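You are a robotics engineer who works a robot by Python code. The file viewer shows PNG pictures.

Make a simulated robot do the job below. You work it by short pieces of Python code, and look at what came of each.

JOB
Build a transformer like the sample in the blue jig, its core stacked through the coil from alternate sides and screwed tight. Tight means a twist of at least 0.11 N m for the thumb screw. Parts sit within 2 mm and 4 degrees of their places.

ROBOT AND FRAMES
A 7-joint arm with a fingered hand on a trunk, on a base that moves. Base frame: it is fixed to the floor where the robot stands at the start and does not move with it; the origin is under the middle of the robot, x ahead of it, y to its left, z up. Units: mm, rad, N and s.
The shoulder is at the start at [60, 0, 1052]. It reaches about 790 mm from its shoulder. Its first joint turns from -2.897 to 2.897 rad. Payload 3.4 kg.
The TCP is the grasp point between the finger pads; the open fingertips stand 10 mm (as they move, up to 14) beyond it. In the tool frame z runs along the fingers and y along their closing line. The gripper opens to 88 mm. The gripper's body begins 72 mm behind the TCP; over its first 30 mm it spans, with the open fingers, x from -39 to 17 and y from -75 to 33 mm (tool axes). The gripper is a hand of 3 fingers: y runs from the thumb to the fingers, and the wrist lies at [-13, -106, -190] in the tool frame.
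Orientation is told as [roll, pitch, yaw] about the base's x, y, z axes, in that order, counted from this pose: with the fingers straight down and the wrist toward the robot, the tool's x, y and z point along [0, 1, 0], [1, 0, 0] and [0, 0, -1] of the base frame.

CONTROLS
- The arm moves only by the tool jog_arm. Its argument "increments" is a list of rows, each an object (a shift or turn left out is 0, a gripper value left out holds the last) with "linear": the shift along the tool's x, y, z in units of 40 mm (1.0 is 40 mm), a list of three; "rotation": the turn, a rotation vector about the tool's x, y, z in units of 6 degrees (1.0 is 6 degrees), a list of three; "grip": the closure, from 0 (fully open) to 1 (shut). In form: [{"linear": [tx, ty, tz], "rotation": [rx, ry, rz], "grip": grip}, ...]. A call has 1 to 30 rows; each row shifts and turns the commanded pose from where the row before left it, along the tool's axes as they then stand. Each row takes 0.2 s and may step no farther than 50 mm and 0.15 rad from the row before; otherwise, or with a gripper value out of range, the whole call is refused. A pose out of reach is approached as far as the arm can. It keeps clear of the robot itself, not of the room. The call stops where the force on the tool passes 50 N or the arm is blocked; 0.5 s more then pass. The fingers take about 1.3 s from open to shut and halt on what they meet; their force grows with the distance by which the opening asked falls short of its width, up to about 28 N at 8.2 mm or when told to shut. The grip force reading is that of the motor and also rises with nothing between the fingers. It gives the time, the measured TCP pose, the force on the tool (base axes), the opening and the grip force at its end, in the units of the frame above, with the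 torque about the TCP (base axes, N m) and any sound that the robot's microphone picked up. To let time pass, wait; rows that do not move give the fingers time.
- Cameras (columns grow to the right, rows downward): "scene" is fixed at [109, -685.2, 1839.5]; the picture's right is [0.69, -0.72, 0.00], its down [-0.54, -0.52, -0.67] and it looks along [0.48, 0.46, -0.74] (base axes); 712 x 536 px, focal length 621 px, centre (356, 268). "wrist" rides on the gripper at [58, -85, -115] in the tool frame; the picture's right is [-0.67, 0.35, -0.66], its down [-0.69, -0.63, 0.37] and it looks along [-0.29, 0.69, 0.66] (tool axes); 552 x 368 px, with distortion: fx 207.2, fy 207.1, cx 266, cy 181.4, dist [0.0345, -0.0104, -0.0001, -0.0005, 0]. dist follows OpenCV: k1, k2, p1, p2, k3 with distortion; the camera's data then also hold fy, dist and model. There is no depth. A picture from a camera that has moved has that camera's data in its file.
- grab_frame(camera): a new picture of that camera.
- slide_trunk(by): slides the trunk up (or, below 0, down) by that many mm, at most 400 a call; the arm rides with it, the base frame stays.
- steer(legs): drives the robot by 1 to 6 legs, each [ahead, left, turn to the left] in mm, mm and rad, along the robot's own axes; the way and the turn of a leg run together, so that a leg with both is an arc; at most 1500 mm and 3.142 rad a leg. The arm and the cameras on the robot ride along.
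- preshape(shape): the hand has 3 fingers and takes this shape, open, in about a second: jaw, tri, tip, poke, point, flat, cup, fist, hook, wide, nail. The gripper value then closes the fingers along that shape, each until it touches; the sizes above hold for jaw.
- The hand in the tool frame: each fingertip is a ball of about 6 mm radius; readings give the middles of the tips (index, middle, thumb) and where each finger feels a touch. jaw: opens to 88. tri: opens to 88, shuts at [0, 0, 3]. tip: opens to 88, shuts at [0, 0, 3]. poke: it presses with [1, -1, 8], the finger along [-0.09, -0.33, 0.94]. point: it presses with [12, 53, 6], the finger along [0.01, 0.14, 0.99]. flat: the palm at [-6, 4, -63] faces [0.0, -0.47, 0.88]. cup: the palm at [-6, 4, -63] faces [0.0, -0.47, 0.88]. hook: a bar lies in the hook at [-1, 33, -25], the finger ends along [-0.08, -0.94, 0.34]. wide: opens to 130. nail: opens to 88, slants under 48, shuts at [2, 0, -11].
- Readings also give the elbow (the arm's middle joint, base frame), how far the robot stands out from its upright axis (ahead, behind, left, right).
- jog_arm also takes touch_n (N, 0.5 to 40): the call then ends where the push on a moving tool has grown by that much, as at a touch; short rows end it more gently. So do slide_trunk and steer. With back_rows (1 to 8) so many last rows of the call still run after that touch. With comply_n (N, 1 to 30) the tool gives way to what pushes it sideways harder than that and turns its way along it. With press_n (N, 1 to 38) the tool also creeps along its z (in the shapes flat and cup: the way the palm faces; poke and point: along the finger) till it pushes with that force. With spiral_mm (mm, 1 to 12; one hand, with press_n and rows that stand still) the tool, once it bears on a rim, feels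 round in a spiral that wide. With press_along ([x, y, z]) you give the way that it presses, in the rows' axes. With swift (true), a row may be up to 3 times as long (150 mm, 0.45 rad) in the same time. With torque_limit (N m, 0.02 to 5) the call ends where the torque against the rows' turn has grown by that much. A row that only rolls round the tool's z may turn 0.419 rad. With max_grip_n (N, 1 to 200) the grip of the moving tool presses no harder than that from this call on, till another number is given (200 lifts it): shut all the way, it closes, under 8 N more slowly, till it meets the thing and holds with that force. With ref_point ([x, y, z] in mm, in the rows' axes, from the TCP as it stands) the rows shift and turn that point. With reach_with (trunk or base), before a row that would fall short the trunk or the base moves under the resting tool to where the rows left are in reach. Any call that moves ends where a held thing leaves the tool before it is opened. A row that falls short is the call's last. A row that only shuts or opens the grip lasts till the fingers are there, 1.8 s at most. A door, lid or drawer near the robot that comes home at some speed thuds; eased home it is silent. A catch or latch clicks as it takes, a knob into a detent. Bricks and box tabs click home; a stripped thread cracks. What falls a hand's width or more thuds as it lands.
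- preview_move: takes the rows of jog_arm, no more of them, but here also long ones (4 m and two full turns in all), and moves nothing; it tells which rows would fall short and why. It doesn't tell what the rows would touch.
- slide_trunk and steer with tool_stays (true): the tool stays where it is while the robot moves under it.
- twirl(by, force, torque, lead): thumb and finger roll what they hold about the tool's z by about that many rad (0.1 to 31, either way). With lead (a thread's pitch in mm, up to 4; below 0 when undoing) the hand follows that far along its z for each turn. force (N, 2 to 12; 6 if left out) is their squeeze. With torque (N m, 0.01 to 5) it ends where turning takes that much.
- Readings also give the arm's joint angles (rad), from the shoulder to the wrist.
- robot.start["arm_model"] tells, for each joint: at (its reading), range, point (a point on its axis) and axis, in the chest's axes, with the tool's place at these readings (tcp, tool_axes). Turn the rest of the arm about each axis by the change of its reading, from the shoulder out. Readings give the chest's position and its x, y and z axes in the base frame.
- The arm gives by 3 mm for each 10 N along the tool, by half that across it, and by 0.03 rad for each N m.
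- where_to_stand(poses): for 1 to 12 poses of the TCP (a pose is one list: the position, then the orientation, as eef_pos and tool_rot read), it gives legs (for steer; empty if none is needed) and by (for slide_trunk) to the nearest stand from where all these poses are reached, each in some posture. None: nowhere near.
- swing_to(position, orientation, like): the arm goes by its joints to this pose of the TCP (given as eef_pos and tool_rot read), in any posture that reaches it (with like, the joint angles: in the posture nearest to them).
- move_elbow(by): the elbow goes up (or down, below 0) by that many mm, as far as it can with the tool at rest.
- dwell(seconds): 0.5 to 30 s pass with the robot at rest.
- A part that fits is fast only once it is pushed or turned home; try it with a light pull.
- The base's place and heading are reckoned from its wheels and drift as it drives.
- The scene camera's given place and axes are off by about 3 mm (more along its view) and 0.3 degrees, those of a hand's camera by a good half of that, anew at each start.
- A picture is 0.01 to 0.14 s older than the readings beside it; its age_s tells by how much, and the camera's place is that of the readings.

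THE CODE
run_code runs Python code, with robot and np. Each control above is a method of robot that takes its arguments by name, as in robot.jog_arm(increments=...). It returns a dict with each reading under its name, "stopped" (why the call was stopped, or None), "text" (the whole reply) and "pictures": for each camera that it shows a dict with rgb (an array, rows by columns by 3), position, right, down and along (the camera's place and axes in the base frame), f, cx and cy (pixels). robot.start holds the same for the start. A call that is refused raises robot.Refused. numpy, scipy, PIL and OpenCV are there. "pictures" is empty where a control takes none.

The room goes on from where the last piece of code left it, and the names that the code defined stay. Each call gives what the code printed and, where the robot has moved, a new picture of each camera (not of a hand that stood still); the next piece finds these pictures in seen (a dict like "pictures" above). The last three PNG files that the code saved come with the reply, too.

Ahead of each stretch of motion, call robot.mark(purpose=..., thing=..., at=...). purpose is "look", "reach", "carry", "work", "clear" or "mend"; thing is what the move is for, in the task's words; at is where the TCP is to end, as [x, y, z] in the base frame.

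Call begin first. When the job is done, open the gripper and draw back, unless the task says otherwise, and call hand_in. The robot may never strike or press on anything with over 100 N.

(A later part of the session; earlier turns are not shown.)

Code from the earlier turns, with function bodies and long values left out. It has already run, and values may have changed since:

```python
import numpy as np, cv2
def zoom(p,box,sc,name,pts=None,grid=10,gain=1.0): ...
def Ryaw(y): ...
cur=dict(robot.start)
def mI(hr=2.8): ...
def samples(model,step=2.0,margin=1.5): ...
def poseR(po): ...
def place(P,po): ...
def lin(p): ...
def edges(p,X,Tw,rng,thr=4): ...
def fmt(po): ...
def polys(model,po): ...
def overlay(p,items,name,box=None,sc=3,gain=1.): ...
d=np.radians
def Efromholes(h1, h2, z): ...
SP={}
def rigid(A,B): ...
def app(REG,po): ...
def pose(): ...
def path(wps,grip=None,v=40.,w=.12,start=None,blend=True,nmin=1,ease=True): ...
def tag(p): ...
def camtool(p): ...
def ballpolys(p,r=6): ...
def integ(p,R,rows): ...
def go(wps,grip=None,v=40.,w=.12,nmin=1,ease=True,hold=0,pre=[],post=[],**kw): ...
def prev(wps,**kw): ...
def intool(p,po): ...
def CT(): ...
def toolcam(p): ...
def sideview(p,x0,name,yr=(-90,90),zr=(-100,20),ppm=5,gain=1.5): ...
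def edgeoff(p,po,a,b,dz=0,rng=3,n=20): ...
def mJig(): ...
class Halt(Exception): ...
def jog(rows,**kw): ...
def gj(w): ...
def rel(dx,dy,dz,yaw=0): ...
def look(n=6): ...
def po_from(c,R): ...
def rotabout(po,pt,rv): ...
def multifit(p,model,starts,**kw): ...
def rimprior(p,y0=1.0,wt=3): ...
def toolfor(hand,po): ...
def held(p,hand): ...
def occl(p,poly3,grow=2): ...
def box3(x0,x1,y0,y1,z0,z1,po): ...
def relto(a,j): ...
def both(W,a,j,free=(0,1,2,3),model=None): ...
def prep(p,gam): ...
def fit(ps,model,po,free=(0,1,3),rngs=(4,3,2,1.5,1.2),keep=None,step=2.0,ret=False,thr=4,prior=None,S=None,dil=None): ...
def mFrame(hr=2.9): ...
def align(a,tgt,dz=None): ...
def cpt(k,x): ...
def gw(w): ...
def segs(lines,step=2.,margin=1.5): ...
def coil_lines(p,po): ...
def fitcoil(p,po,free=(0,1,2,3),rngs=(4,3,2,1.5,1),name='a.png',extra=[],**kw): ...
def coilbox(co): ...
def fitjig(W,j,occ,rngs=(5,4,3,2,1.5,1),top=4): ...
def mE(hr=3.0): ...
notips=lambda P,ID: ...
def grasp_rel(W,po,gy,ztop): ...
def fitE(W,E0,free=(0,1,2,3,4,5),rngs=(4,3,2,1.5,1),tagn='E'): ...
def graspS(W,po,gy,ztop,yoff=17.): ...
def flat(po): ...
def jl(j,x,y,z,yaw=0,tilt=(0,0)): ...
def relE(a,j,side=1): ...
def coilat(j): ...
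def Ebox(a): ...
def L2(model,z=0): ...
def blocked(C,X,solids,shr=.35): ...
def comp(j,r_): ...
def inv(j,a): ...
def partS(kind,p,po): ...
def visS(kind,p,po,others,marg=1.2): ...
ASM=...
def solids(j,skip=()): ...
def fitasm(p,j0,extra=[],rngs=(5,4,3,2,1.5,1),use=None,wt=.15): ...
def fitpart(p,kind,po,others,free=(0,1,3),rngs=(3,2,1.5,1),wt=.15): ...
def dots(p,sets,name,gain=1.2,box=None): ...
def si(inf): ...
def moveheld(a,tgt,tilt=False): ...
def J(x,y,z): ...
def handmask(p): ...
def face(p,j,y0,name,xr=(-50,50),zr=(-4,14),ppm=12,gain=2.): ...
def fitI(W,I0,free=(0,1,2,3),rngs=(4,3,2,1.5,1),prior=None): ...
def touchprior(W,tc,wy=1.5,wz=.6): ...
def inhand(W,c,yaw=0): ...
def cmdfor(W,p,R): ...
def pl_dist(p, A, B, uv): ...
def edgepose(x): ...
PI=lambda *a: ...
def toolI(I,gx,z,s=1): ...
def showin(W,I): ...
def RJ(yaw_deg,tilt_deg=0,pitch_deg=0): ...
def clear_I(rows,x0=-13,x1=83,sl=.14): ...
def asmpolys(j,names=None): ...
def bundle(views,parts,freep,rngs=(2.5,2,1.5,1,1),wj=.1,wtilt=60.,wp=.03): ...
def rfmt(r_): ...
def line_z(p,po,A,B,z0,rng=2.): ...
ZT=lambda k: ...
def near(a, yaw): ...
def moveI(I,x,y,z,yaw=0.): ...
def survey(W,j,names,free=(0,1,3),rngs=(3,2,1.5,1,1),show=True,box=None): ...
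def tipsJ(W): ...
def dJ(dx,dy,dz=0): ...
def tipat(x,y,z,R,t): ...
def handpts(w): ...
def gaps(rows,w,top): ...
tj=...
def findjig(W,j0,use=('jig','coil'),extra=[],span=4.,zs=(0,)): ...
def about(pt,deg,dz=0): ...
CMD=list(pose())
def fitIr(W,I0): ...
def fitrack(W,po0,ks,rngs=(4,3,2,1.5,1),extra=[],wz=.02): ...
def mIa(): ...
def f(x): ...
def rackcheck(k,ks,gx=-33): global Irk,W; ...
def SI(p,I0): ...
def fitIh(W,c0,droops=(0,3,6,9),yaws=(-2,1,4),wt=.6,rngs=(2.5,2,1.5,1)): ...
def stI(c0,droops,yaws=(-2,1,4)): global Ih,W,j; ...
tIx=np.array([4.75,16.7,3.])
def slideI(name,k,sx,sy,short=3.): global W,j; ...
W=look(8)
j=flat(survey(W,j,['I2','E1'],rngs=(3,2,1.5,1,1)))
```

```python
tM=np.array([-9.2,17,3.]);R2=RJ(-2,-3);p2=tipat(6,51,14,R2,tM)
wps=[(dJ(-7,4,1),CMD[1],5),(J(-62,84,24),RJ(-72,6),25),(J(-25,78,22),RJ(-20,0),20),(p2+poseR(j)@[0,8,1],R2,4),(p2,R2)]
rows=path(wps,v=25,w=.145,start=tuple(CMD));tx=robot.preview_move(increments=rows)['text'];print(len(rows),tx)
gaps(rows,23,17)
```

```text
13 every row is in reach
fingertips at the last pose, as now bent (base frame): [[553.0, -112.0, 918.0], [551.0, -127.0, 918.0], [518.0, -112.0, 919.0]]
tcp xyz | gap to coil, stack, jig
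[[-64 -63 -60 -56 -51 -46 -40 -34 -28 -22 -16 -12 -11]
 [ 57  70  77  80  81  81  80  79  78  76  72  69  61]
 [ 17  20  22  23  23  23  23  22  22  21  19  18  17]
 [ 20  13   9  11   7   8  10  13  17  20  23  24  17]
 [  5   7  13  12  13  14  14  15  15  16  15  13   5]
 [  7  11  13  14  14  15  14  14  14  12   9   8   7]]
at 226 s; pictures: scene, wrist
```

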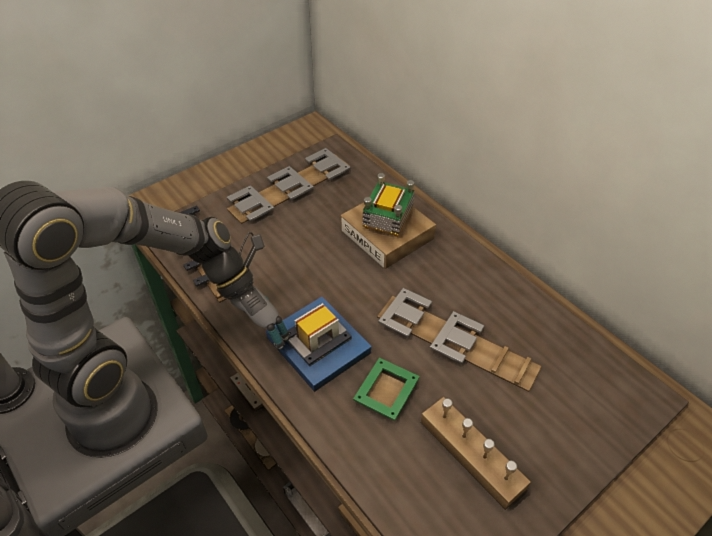

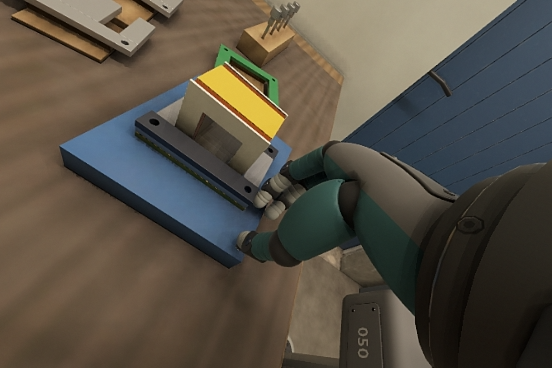

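```python
robot.mark(purpose='work',thing='I lamination',at=[float(a) for a in p2])
R2=RJ(-2,-3);p2=tipat(6,52,14.5,R2,tM)
wps=[(dJ(-9,3,2),CMD[1],4),(J(-66,86,26),RJ(-72,6),25),(J(-25,80,23),RJ(-20,0),20),(p2+poseR(j)@[0,8,1],R2,4),(p2,R2)]
go(wps,v=25,w=.145,hold=1)
W=look(8);prep(W,1.);j=flat(findjig(W,j,use=None,span=2.));j=flat(survey(W,j,['I2','I1'],box=(150,170,400,368)));print(tj(W,tM),cur.get('touch'))
```

```text
t 229.0 stop None p [536.2, -111.9, 921.7] rot [-0.052, -0.004, -0.158] F [-1.0, 0.8, 0.3] T [0.0, -0.01, 0.02] w 22.8 ff 0.0
   meas-cmd [ 0.73  1.02 -0.35] [-0.02 -0.23 -0.04] rows 14 q [-0.604, -0.133, -0.728, 2.494, -0.569, 0.112, 0.417]
jig 540.29 -177.28 905.23 yaw -7.02 {'n': 382, 'med': 0.115, 'inl': 0.96}
jig 540.27 -177.32 905.15 yaw -7.04 tilt -0.01 0.09
  I2 dx 0.04 dy 32.26 dz 16.80 dyaw 0.29 (42, 0.15)
  I1 dx -1.08 dy -32.14 dz 10.80 dyaw -0.51 (45, 0.18)
[ 4.01 53.39 14.45] None
at 229 s; pictures: scene, wrist, w.png
```

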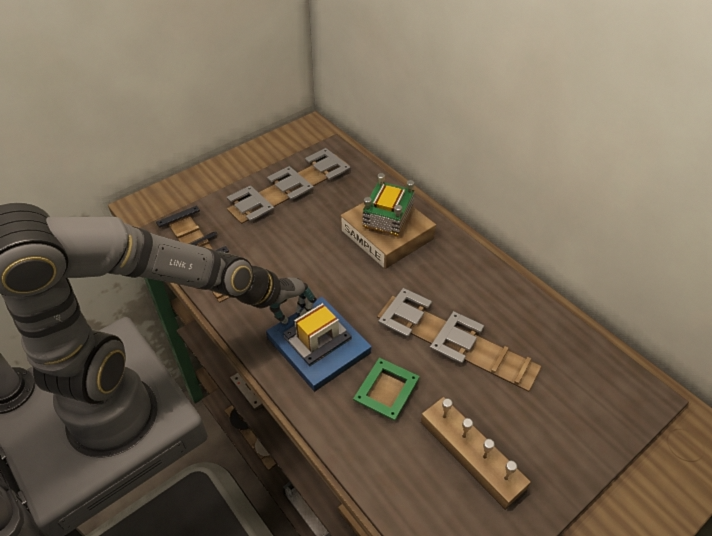

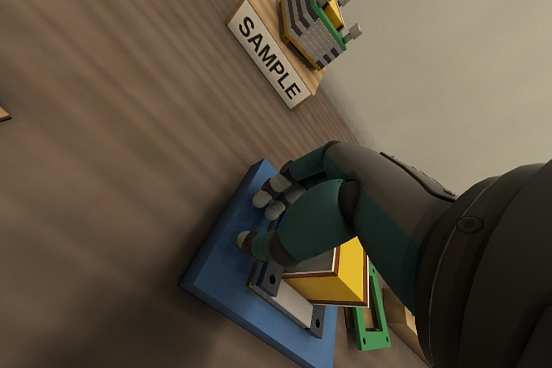

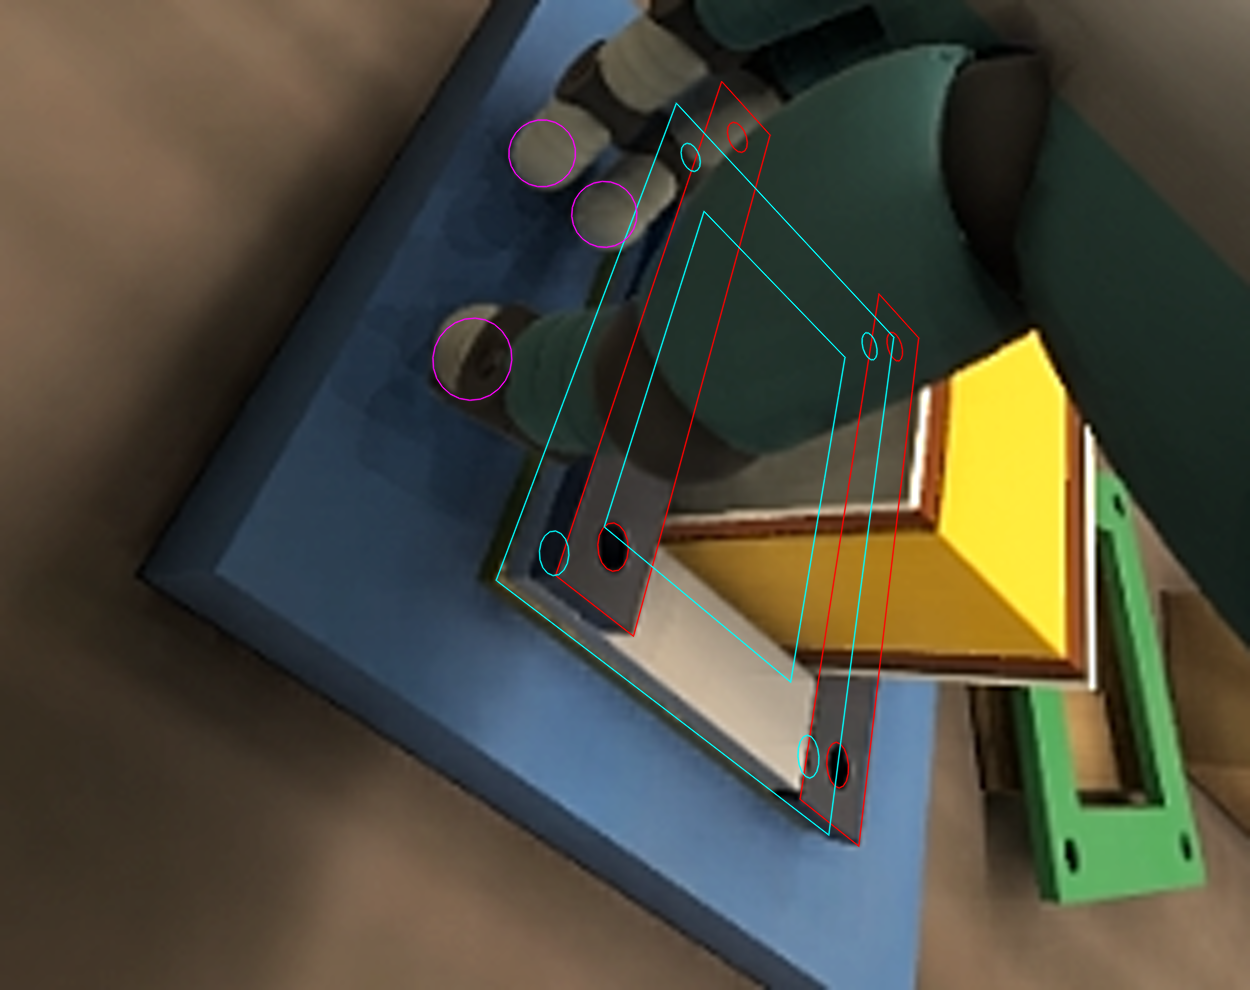

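```python
go([(dJ(4,-5.5,0),CMD[1],1),(dJ(4,-8.6,0),CMD[1])],v=3,ease=False,hold=3)
W=look(8);j=flat(survey(W,j,['I2'],box=(150,170,400,368)));print(tj(W,tM),cur.get('touch'))
```

```text
t 231.0 stop None p [539.5, -120.4, 921.8] rot [-0.052, -0.004, -0.158] F [-0.5, 1.3, 1.3] T [0.03, 0.02, 0.01] w 23.6 ff 0.1
   meas-cmd [ 1.11  1.54 -0.25] [-0.02 -0.23 -0.04] rows 7 q [-0.731, -0.124, -0.885, 2.473, -0.471, 0.108, 0.291]
jig 540.33 -177.50 905.54 yaw -6.98 tilt 0.03 0.05
  I2 dx 0.28 dy 31.01 dz 16.80 dyaw -0.65 (36, 0.18)
[ 7.98 44.96 14.04] [None, [-14.7, 18.4, 2.8], None]
at 231 s; pictures: scene, wrist, w.png
```

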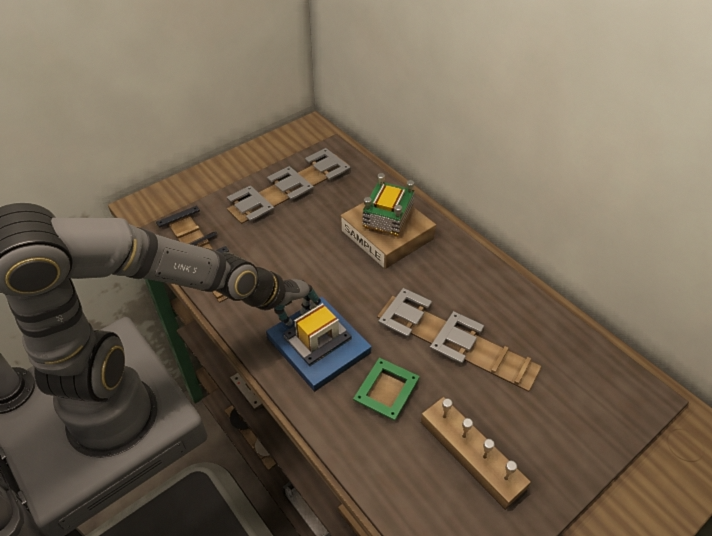

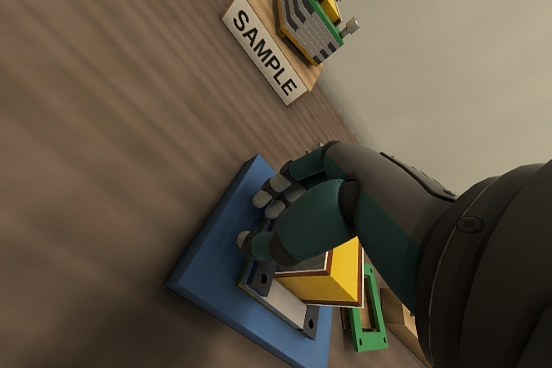

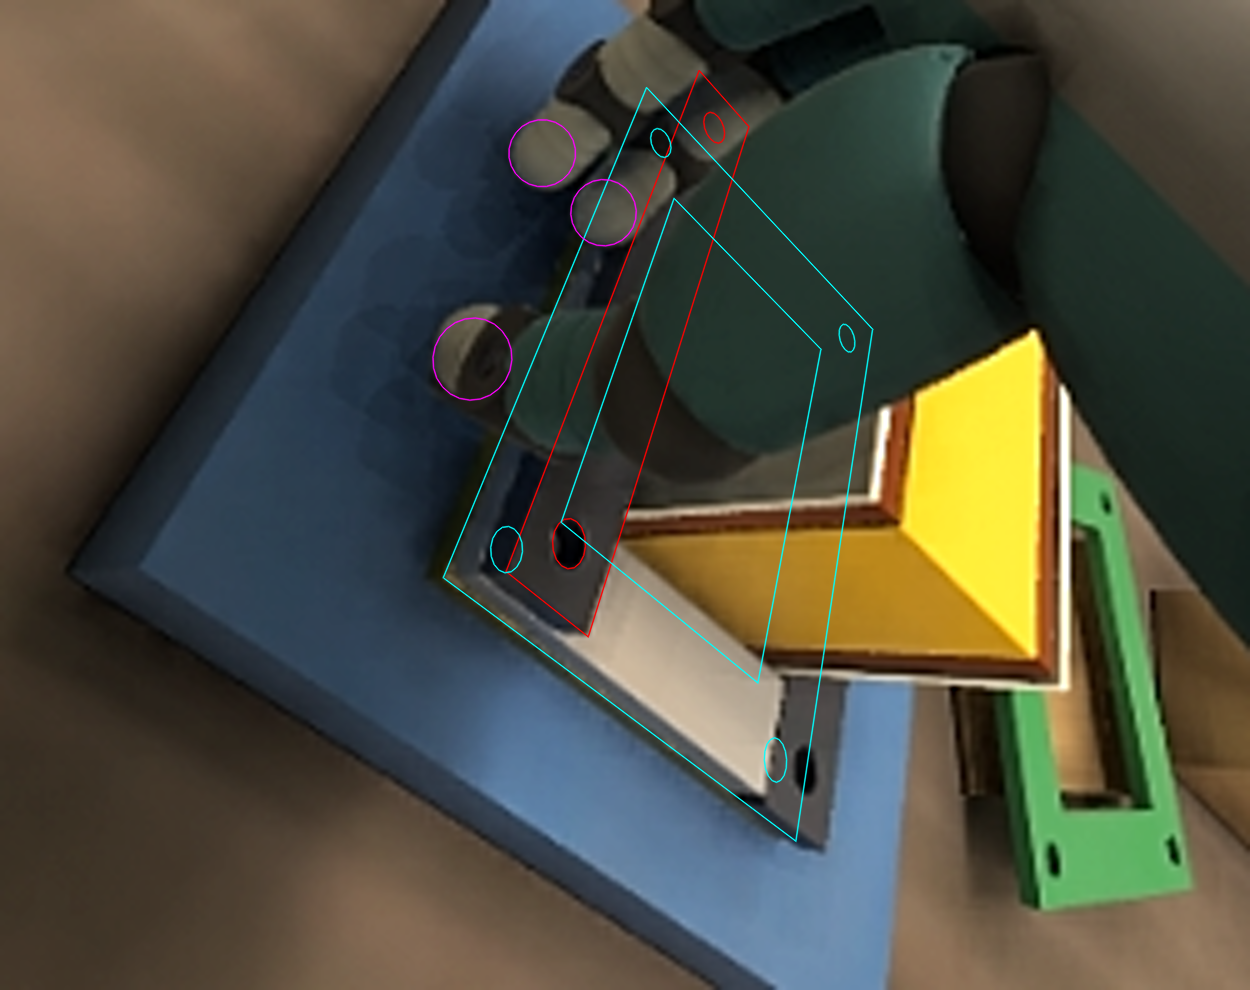

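```python
ASM['I2']=('I',np.array([.1,31.5,ZT(2),0,0,0]));JB=j.copy()
OFF=np.array([0,-3.5,1.3,0,0,0])
def hoverE(E,s,h=15.,gy=13.7):
    """s=+1: tool y along the E's +x (back on tool +x); s=-1 mirrored"""
    return place([[17*s,gy,h]],E)[0],Ryaw(E[3]+(0 if s>0 else np.pi))
Ec=SP['EL1']+OFF;ph,Rh=hoverE(Ec,-1,17)
robot.mark(purpose='reach',thing='E lamination',at=[float(a) for a in hoverE(Ec,-1,-2)[0]])
wps=[(dJ(0,12,5),CMD[1],6),(J(40,200,50),RJ(40),60),(ph+[0,0,14],Rh,12),(ph,Rh)]
rows=path(wps,grip=(gj(66),3),v=45,w=.14,start=tuple(CMD));tx=robot.preview_move(increments=rows)['text'];print(len(rows),tx)
assert tx.startswith('every')
jog(rows+[{}])
W=look(6);prep(W,1.)
def findE(W,E0,span=3.):
    q,inf=multifit(W,mE(),[E0+[a,b_,0,0,0,0] for a in(-span,0,span) for b_ in(-span,0,span)],free=(0,1,2,3),rngs=(4,3,2,1.5,1),keep=notips,prior=lambda q:np.r_[.1*(q[2]-E0[2])])
    print('E',fmt(q),si(inf),'grip point in tool',(W['tR'].T@(place([[0,13.7]],q)[0]-W['tp'])).round(2));return q
Ec=findE(W,Ec);print(cur['fingertips'])
overlay(W,[polys(mE(),Ec),ballpolys(W,6)],'w.png',gain=1.2)
```

```text
14 every row is in reach
fingertips at the last pose, as now bent (base frame): [[699.0, 240.0, 914.0], [713.0, 238.0, 915.0], [700.0, 205.0, 916.0]]
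t 235.6 stop None p [701.5, 223.2, 917.8] rot [-0.001, 0.007, 1.459] F [-0.6, 0.2, -0.8] T [0.0, 0.01, -0.03] w 65.5 ff 0.1
   meas-cmd [-0.54  0.9  -0.5 ] [-0.4  -0.01  0.3 ] rows 15 q [-0.576, 0.934, -0.312, 1.019, 0.953, 1.126, -1.56]
E 688.39 207.54 901.43 yaw -96.42 {'n': 204, 'med': 0.084, 'inl': 0.99} grip point in tool [ -1.79 -16.1   16.96]
[[5.0, 39.4, 3.6], [-9.0, 38.8, 2.2], [-0.7, -39.8, 1.8]]
at 236 s; pictures: scene, wrist, w.png
```

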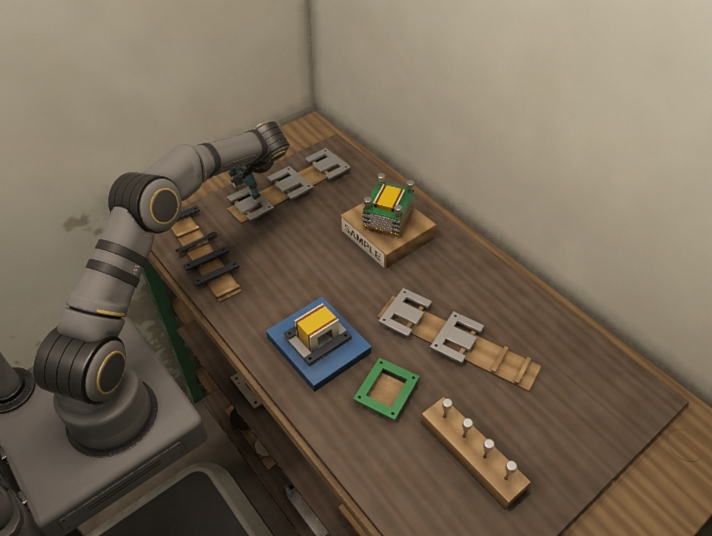

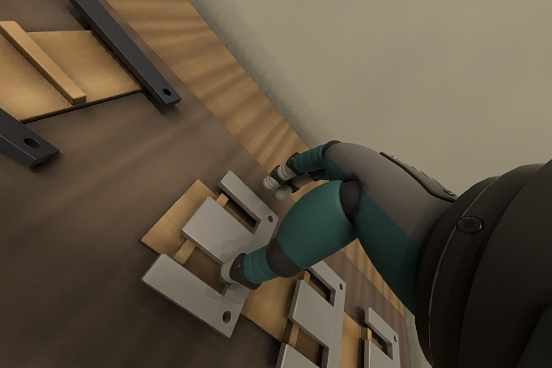

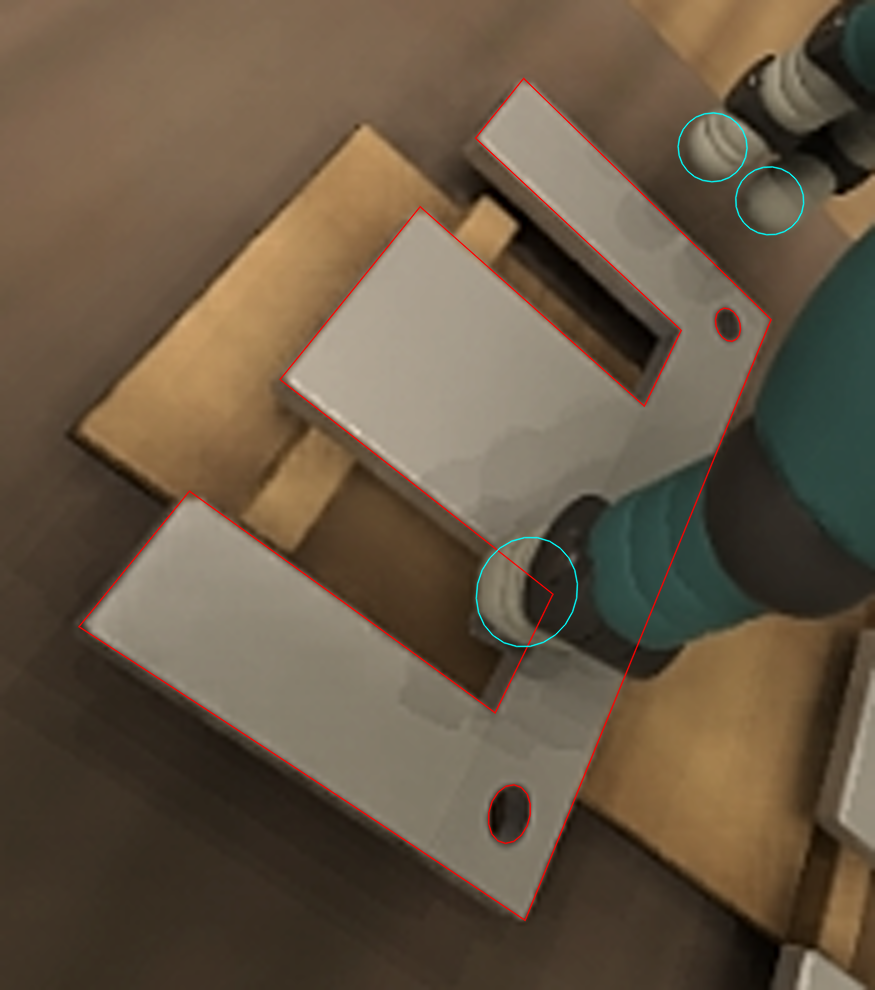

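```python
g=graspS(W,Ec,13.7,-1.4,yoff=16.5)
go([(g[0]+[0,0,11],g[1],4),g],v=5,touch_n=4,hold=1)
W=look(5);prep(W,1.);Ec=findE(W,Ec,span=1.5);print(cur['fingertips'],cur.get('touch'))
```

```text
t 237.2 stop None p [702.6, 223.7, 899.0] rot [-0.001, 0.005, 1.456] F [0.5, -0.6, -0.6] T [-0.03, 0.02, 0.0] w 65.5 ff 0.0
   meas-cmd [-1.26  1.21 -0.94] [-0.29 -0.02  0.13] rows 7 q [-0.567, 0.965, -0.297, 1.016, 0.962, 1.098, -1.583]
E 687.95 207.91 900.49 yaw -96.50 {'n': 166, 'med': 0.094, 'inl': 0.97} grip point in tool [  0.44 -16.3   -0.48]
[[5.0, 39.4, 3.6], [-9.0, 38.8, 2.2], [-0.7, -39.8, 1.8]] None
at 237 s; pictures: scene, wrist
```

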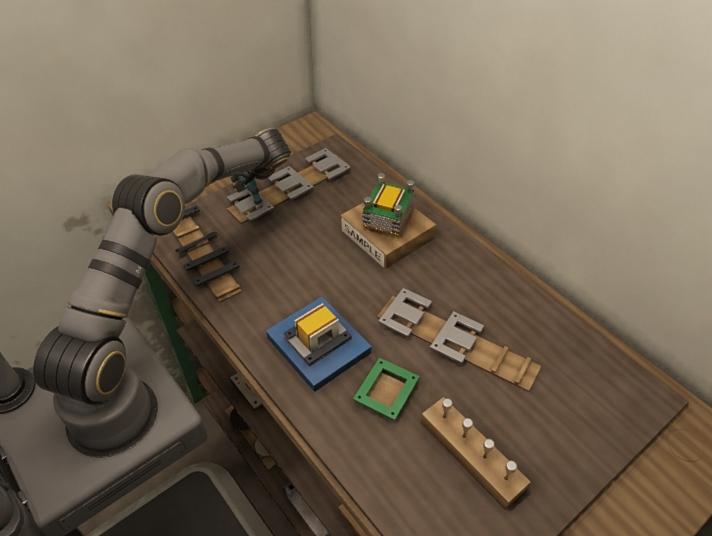

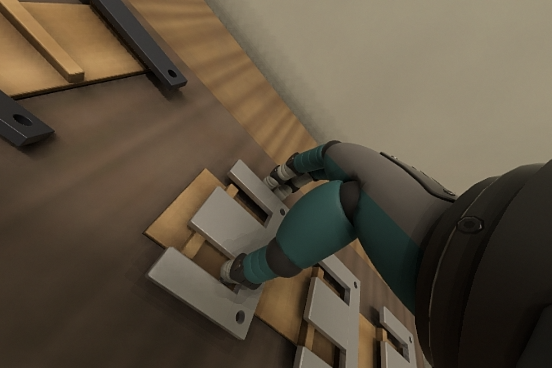

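```python
go([rel(0,0,1.1)],v=5,grip=gj(62),post=[{'grip':gj(54)}]);print(cur['fingertips'],cur.get('touch'))
robot.mark(purpose='carry',thing='E lamination',at=[float(a) for a in J(17,-36,21)])
go([(CMD[0]+[0,0,16],CMD[1])],v=7);print(cur['fingertips'],cur.get('touch'))
W=look(5);prep(W,1.)
def showE(W,E):
    c,Rr=intool(W,E);ay=Rr[:,1];ax=Rr[:,0]*np.sign(Rr[1,0])
    print('grip point',(W['tR'].T@(place([[0,13.7]],E)[0]-W['tp'])).round(2),'tips down %.1f  thumb side down %.1f  yaw %.1f'%tuple(np.degrees([np.arcsin(-ay[2]),np.arcsin(-ax[2]),np.arctan2(-ax[0],ax[1])])))
def fitEh(W,E0,tilts=(0,3,6)):
    g=place([[0,13.7]],E0)[0]
    q,inf=multifit(W,mE(),[rotabout(E0,g,poseR(E0)[:,0]*d(t)) for t in tilts],free=(0,1,2,3,4,5),rngs=(4,3,2,1.5,1),keep=notips,prior=lambda q:np.r_[.1*(place([[0,13.7]],q)[0]-g),3*(q[4:]-E0[4:])])
    print('E',fmt(q),si(inf));showE(W,q);return q
Eh=fitEh(W,Ec+[0,0,15,0,0,0]);hand=intool(W,Eh)
overlay(W,[polys(mE(),Eh),ballpolys(W,6)],'w.png',gain=1.2)
```

```text
t 238.5 stop None p [703.4, 222.5, 897.5] rot [-0.001, 0.005, 1.456] F [-1.3, -1.5, -0.4] T [0.03, 0.02, -0.02] w 55.9 ff 11.3
   meas-cmd [-0.46  0.01 -1.34] [-0.29 -0.02  0.13] rows 2 q [-0.565, 0.969, -0.297, 1.016, 0.962, 1.096, -1.583]
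[[5.5, 33.8, 3.2], [-9.2, 35.0, 3.0], [0.0, -35.9, 2.6]] [[5.5, 31.1, 2.6], [-8.7, 30.7, 3.0], [0.1, -33.6, 2.5]]
t 240.0 stop None p [704.4, 222.2, 913.5] rot [-0.001, 0.005, 1.456] F [0.0, 0.2, -3.1] T [0.06, -0.04, 0.02] w 57.4 ff 14.8
   meas-cmd [ 0.54 -0.29 -1.34] [-0.29 -0.02  0.13] rows 4 q [-0.565, 0.948, -0.3, 1.002, 0.948, 1.122, -1.559]
[[4.8, 34.9, 3.2], [-9.2, 35.0, 3.0], [0.0, -35.9, 2.6]] [[4.8, 31.4, 3.4], [-8.3, 30.7, 3.4], [0.2, -31.7, 2.9]]
E 687.86 208.59 915.04 yaw -96.37 tilt 0.01 -2.59 {'n': 169, 'med': 0.106, 'inl': 0.96}
grip point [  0.63 -15.6   -0.74] tips down 2.5  thumb side down 0.6  yaw -0.2
at 240 s; pictures: scene, wrist, w.png
```

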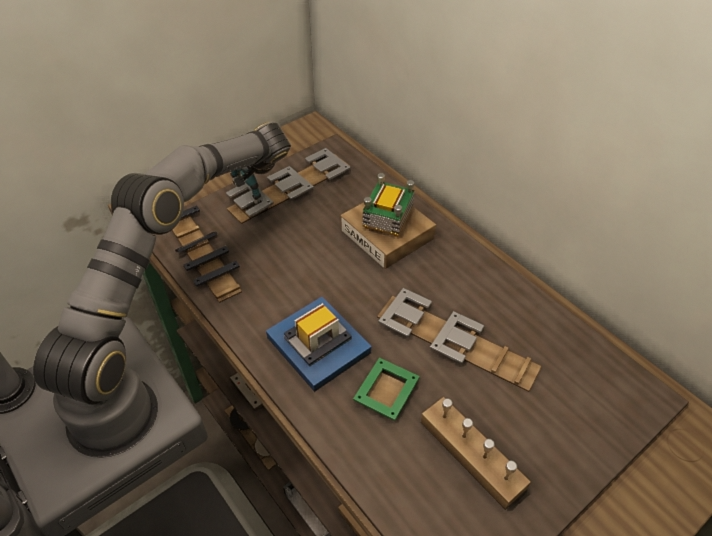

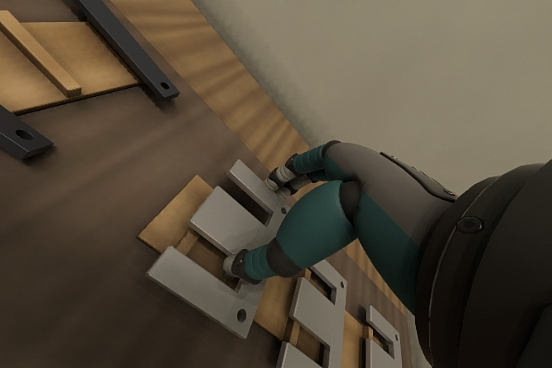

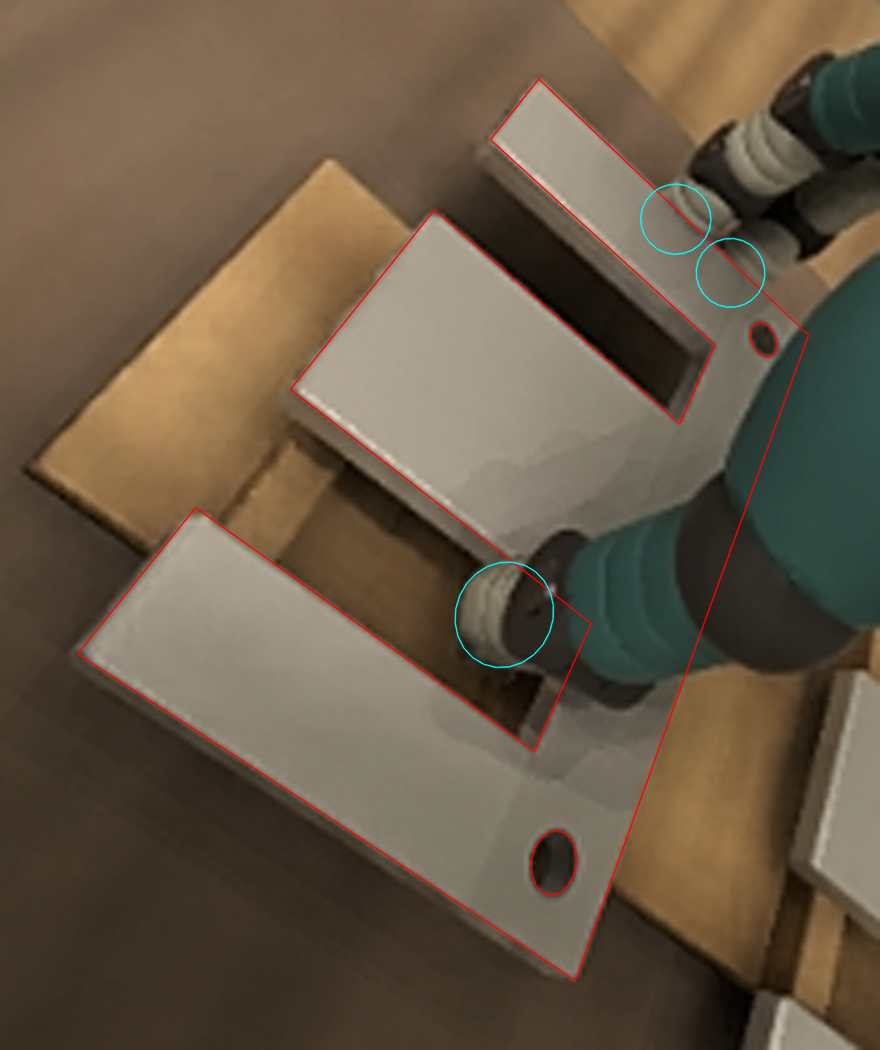

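```python
j=JB.copy()
def toolE(hand,x,y,z,yaw,tipup=0.):
    E=jl(j,x,y,z,d(yaw));E=rotabout(E,place([[0,13.7]],E)[0],-poseR(E)[:,0]*d(tipup));return toolfor(hand,E)
def clear_E(rows,hand):
    out=[];Pm=np.vstack([np.c_[samples(mE()[:1],4)[0][:,:2],np.full(len(samples(mE()[:1],4)[0]),-6)]])
    for p,R in integ(CMD[0],CMD[1],rows):
        L=(p+(hand[0]+Pm@hand[1].T)@R.T-j[:3])@poseR(j)
        dd=np.linalg.norm(np.c_[np.maximum(abs(L[:,0])-31,0),np.maximum(abs(L[:,1])-23.5,0),np.maximum(L[:,2]-56,0)],axis=1);out.append((*((p-j[:3])@poseR(j)),dd.min(),L[:,2].min()))
    print(np.round(out).astype(int).T)
wps=[(*toolE(hand,102,330,32,-100,0),30),(*toolE(hand,100,90,34,-180,1.5),40),(*toolE(hand,98,-72,33,-180,1.5),38),(*toolE(hand,10,-68,29,-180,1.5),10),toolE(hand,0,-57,ZT(2)+9,-180,1.5)]
rows=path(wps,v=38,w=.13,start=tuple(CMD));clear_E(rows,hand);tx=robot.preview_move(increments=rows)['text'];print(len(rows),tx)
```

```text
[[115 117 118 118 118 118 117 117 117 117 116 116 116 115 115 114 112  86
   50  25  16]
 [398 363 330 305 281 257 233 209 185 161 138 114  83  47  10 -26 -62 -84
  -83 -80 -71]
 [ 15  25  30  31  32  32  32  32  32  32  33  33  33  33  33  32  32  31
   29  27  25]
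 [315 284 255 230 205 182 159 137 116  97  78  60  39  21  20  20  18  22
   21  18   9]
 [  8  19  25  26  26  26  26  26  26  27  27  27  27  27  27  27  26  25
   23  22  19]]
21 every row is in reach
fingertips at the last pose, as now bent (base frame): [[583.0, -249.0, 927.0], [581.0, -263.0, 926.0], [512.0, -246.0, 927.0]]
at 240 s; pictures: scene, wrist
```

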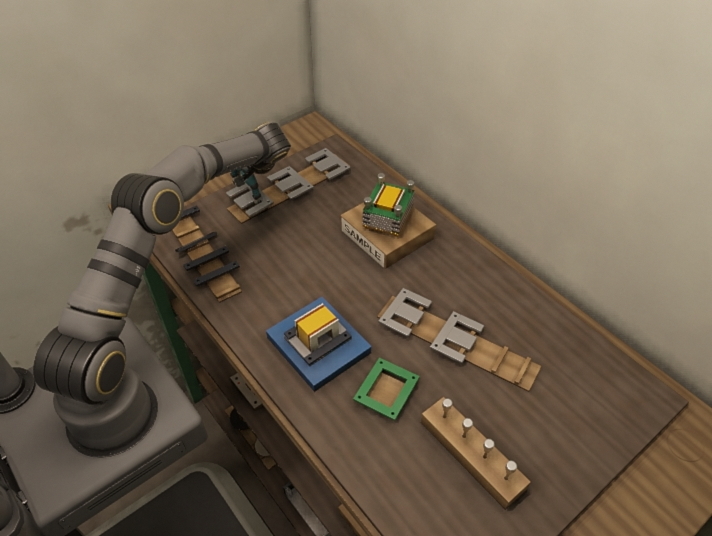

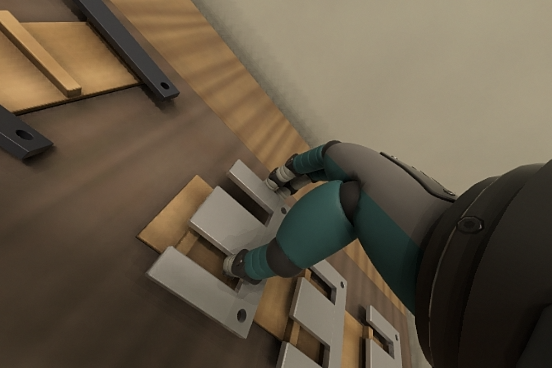

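```python
wps=[(*toolE(hand,104,330,32,-100,0),30),(*toolE(hand,105,90,34,-180,1.5),40),(*toolE(hand,103,-78,33,-180,1.5),38),(*toolE(hand,10,-72,29,-180,1.5),10),toolE(hand,0,-58,ZT(2)+9,-180,1.5)]
go(wps,v=36,w=.13,hold=1);print(cur['fingertips'],cur.get('touch'))
def stE(span=0.):
    global W,Eh,j,hand
    W=look(6);prep(W,1.);Eh=fitEh(W,held(W,hand),tilts=(0,2));hand=intool(W,Eh)
    if span: j=flat(findjig(W,j,use=None,extra=[('E',Eh)],span=span))
    else: j,inf=fitasm(W,j,extra=[('E',Eh)]);j=flat(j);print('jig',fmt(j),si(inf))
    Rr=poseR(j).T@poseR(Eh);loc=lambda *a:(poseR(j).T@(place([a],Eh)[0]-j[:3])).round(1)
    print(relto(Eh,j),'\n tip undersides',loc(-40,-24,-6),loc(0,-24,-6),loc(40,-24,-6),'back',loc(0,40,-6),'thumb',tj(W,[0,-36,2.7]))
    overlay(W,[polys(mE(),Eh),asmpolys(j)],'w.png',gain=1.3)
stE(2.)
```

```text
t 244.9 stop None p [547.4, -250.1, 931.2] rot [0.065, 0.004, -0.124] F [-0.1, -0.1, -1.9] T [0.01, -0.05, 0.03] w 57.3 ff 11.0
   meas-cmd [0.38 1.07 0.8 ] [-0.28 -0.32  0.03] rows 23 q [-0.108, 0.251, -0.784, 2.122, 1.155, 0.632, -1.496]
[[4.8, 34.9, 3.2], [-9.2, 35.0, 3.0], [-0.7, -35.6, 2.3]] [[4.7, 31.0, 2.6], [-9.8, 31.7, 3.2], [-0.1, -31.5, 2.1]]
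E 533.34 -235.21 930.84 yaw 173.00 tilt -0.67 -0.32 {'n': 169, 'med': 0.087, 'inl': 0.93}
grip point [  0.49 -15.52  -0.47] tips down 4.4  thumb side down 0.7  yaw -0.1
jig 540.28 -177.55 904.24 yaw -7.13 {'n': 470, 'med': 0.352, 'inl': 0.61}
dx 0.27 dy -58.07 dz 26.60 dyaw 0.13 tilt -0.67 -0.32 
 tip undersides [ 40.3 -34.   20.6] [  0.3 -34.1  20.3] [-39.7 -34.2  20.1] back [  0.4 -98.1  21. ] thumb [-20.19 -72.07  23.66]
at 245 s; pictures: scene, wrist, w.png
```

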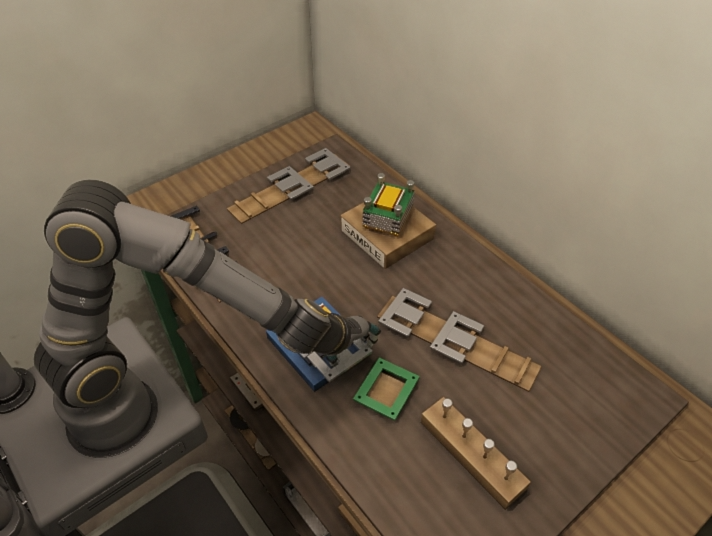

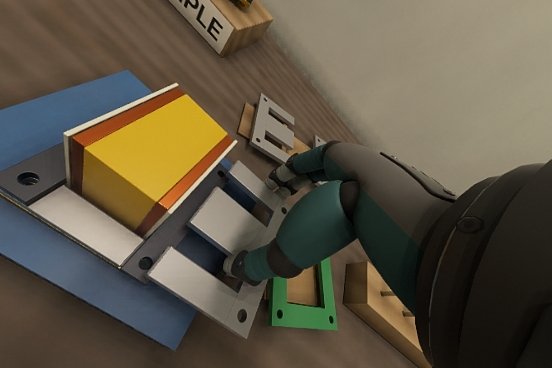

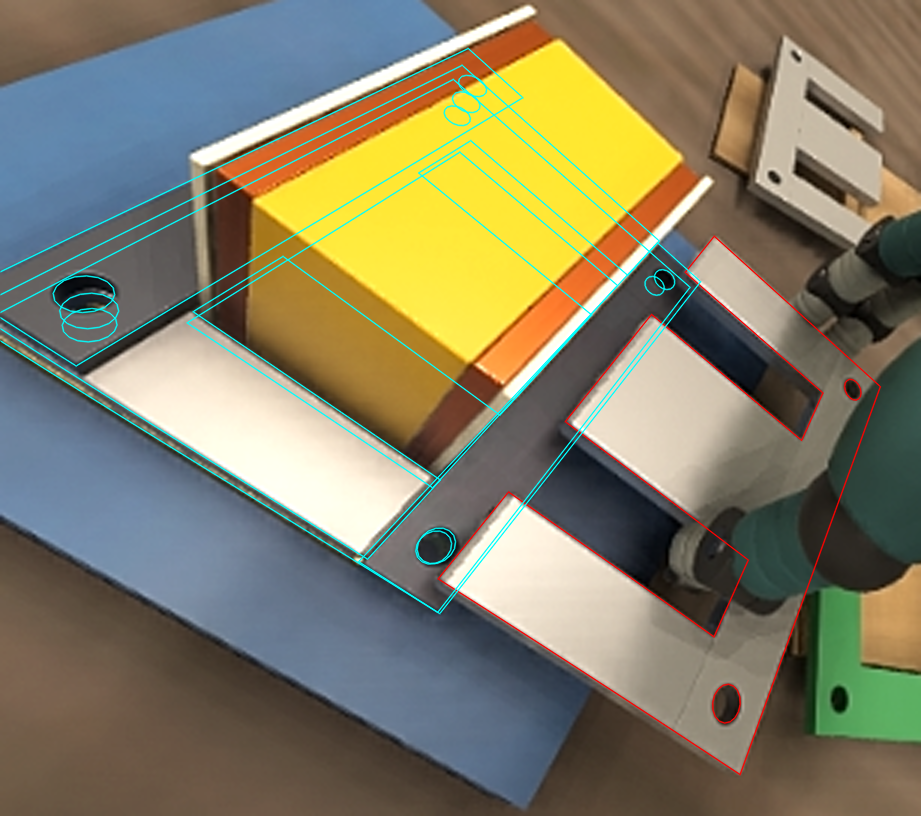

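```python
Js,Rl,st=bundle([(W,j,list(ASM),[('E',Eh)])],ASM,{'coil':(0,1,3),'I1':(0,1,3),'I2':(0,1,3),'E1':(0,1,3)},rngs=(2.5,2,1.5,1,1),wtilt=30.)
print(fmt(Js[0]),st)
for n in Rl: print(n,rfmt(Rl[n]))
print(rfmt(inv(Js[0],Eh)))
jj=Js[0];cl=[place(np.array(s_),comp(jj,Rl['coil'])) for s_ in coil_lines(W,comp(jj,Rl['coil']))]
overlay(W,[polys(mE(),Eh),polys(mI(3),comp(jj,Rl['I1']))+polys(mI(3),comp(jj,Rl['I2']))+polys(mJig()[:1],jj),cl],'w.png',gain=1.2,box=(0,60,310,368),sc=4)
zoom(W,(130,248,162,280),28,'w2.png',gain=2.5,grid=5)
```

```text
540.29 -177.50 903.61 yaw -7.14 tilt 0.38 -0.22 {(0, 'jig'): (120, 0.1), (0, 'brass'): (14, 0.36), (0, 'coil'): (206, 0.21), (0, 'E1'): (54, 0.25), (0, 'I1'): (62, 0.11), (0, 'I2'): (39, 0.19)}
jig dx 0.00 dy 0.00 dz 0.00 dyaw 0.00
brass dx -0.33 dy 0.00 dz 4.80 dyaw 0.08
coil dx 0.65 dy 0.11 dz -7.65 dyaw -0.37
E1 dx -0.45 dy -27.12 dz 10.80 dyaw -1.11
I1 dx -0.65 dy -31.90 dz 10.80 dyaw -0.14
I2 dx 0.11 dy 31.15 dz 16.80 dyaw -1.20
dx 0.36 dy -57.93 dz 27.64 dyaw 0.14
at 245 s; pictures: w.png, w2.png
```

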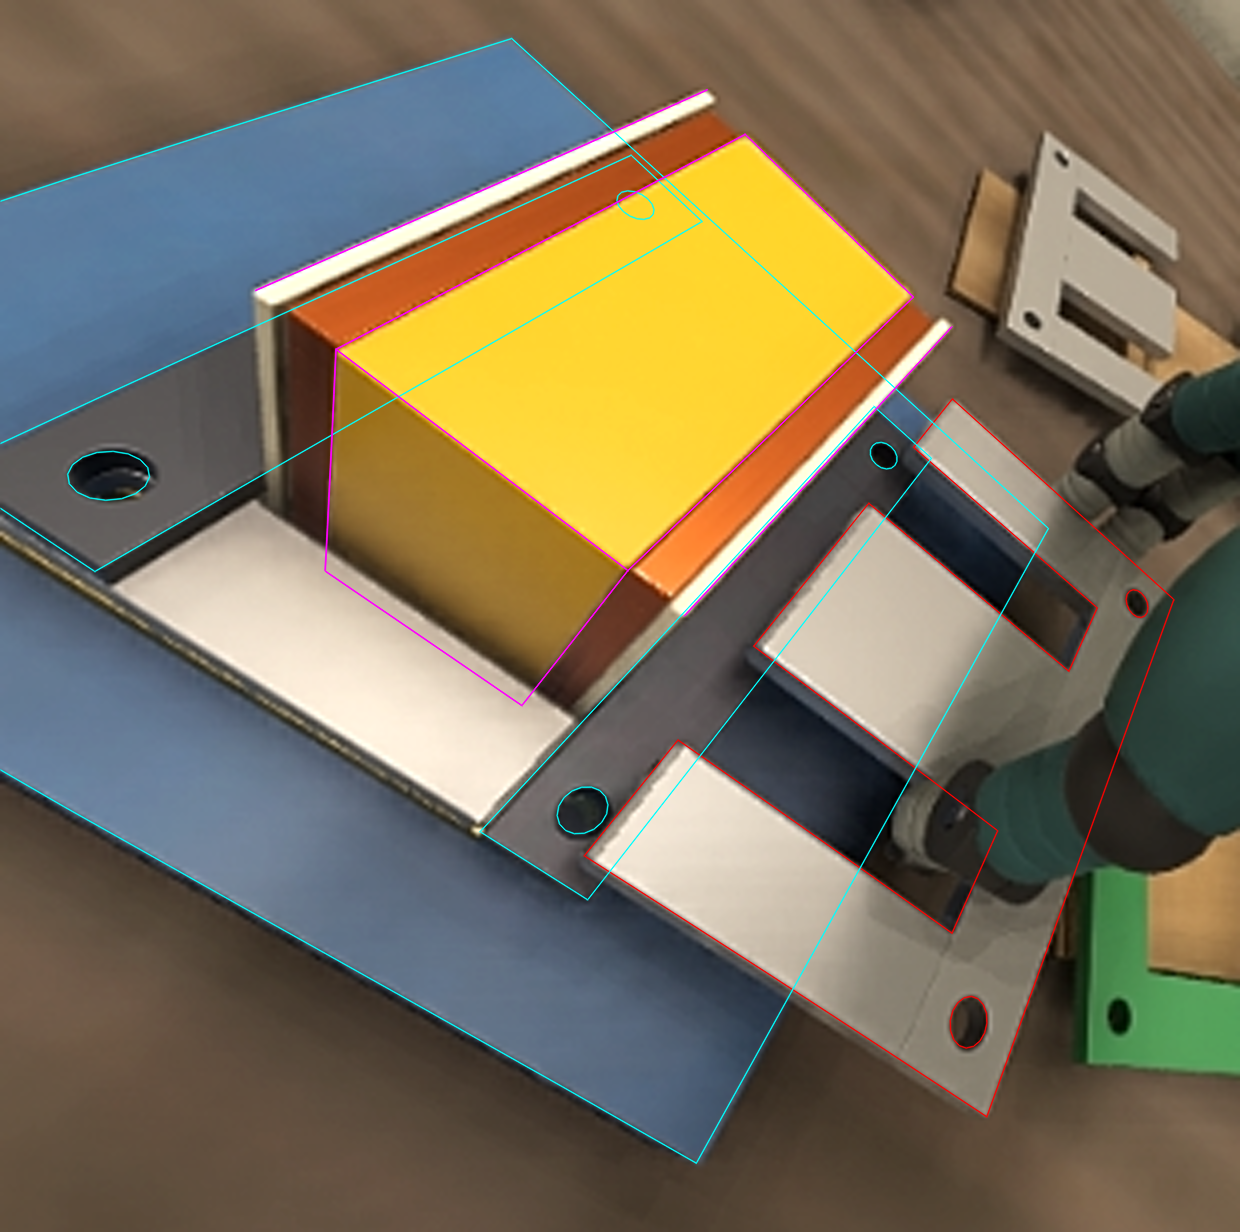

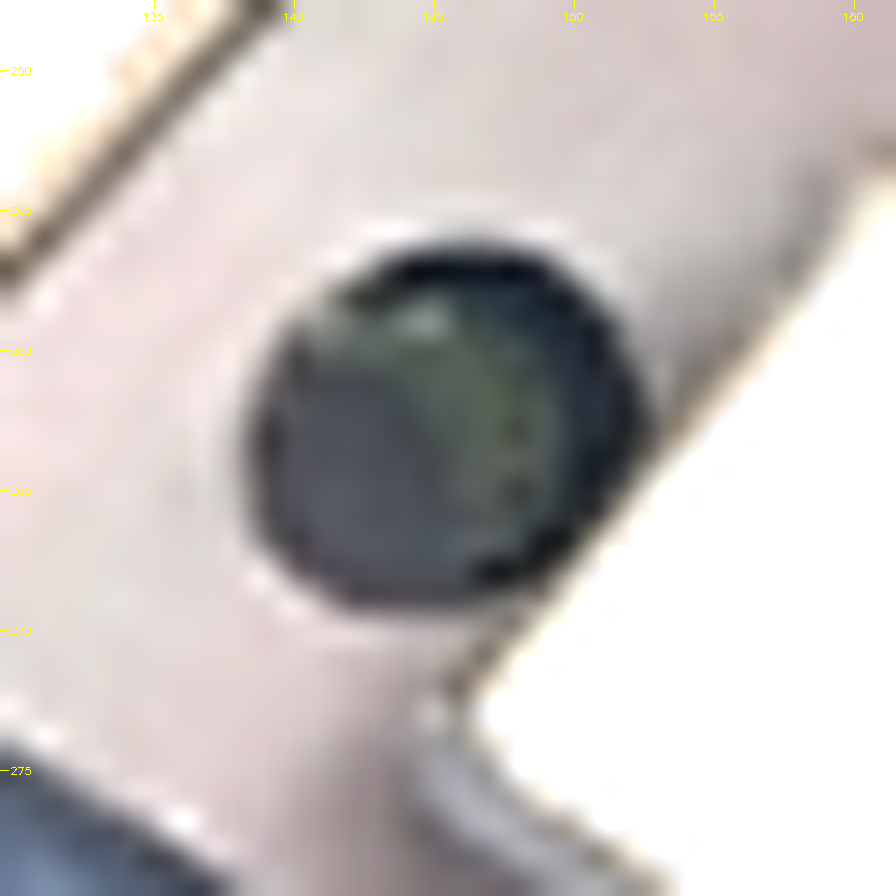

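```python
j=flat(jj);j[2]=904.0
def moveE(E,x,y,z,yaw=0.):
    t=jl(j,x,y,z);t[3]=near(E,j[3]+yaw);return moveheld(E,t)
go([(*moveE(Eh,.25,-52,23.2),3),moveE(Eh,.1,-23.5,22.6)],v=5,touch_n=4,hold=1);print(cur['fingertips'],cur.get('touch'))
stE()
```

```text
t 247.1 stop None p [553.0, -219.1, 925.5] rot [0.065, 0.004, -0.124] F [-1.3, -0.2, -2.1] T [-0.04, -0.04, 0.05] w 57.2 ff 11.0
   meas-cmd [ 1.9  -2.27 -0.66] [-0.28 -0.32  0.17] rows 10 q [-0.178, 0.188, -0.75, 2.197, 1.145, 0.531, -1.449]
[[4.7, 33.8, 2.9], [-9.2, 35.0, 3.0], [-0.1, -37.7, 1.7]] [[4.6, 30.5, 2.8], [-8.8, 30.7, 3.0], [0.0, -32.2, 2.1]]
E 536.69 -201.10 927.40 yaw 173.87 tilt 0.81 -0.29 {'n': 128, 'med': 0.098, 'inl': 0.8}
grip point [  0.2  -16.02  -0.95] tips down 3.0  thumb side down 0.4  yaw -1.0
jig 539.62 -175.78 905.08 yaw -7.19 {'n': 441, 'med': 0.33, 'inl': 0.69}
dx 0.25 dy -25.48 dz 22.31 dyaw 1.06 tilt 0.81 -0.29 
 tip undersides [39.8 -0.7 16.8] [-0.2 -1.4 16.7] [-40.2  -2.1  16.5] back [  1.  -65.4  15.7] thumb [-19.49 -39.17  18.56]
at 247 s; pictures: scene, wrist, w.png
```

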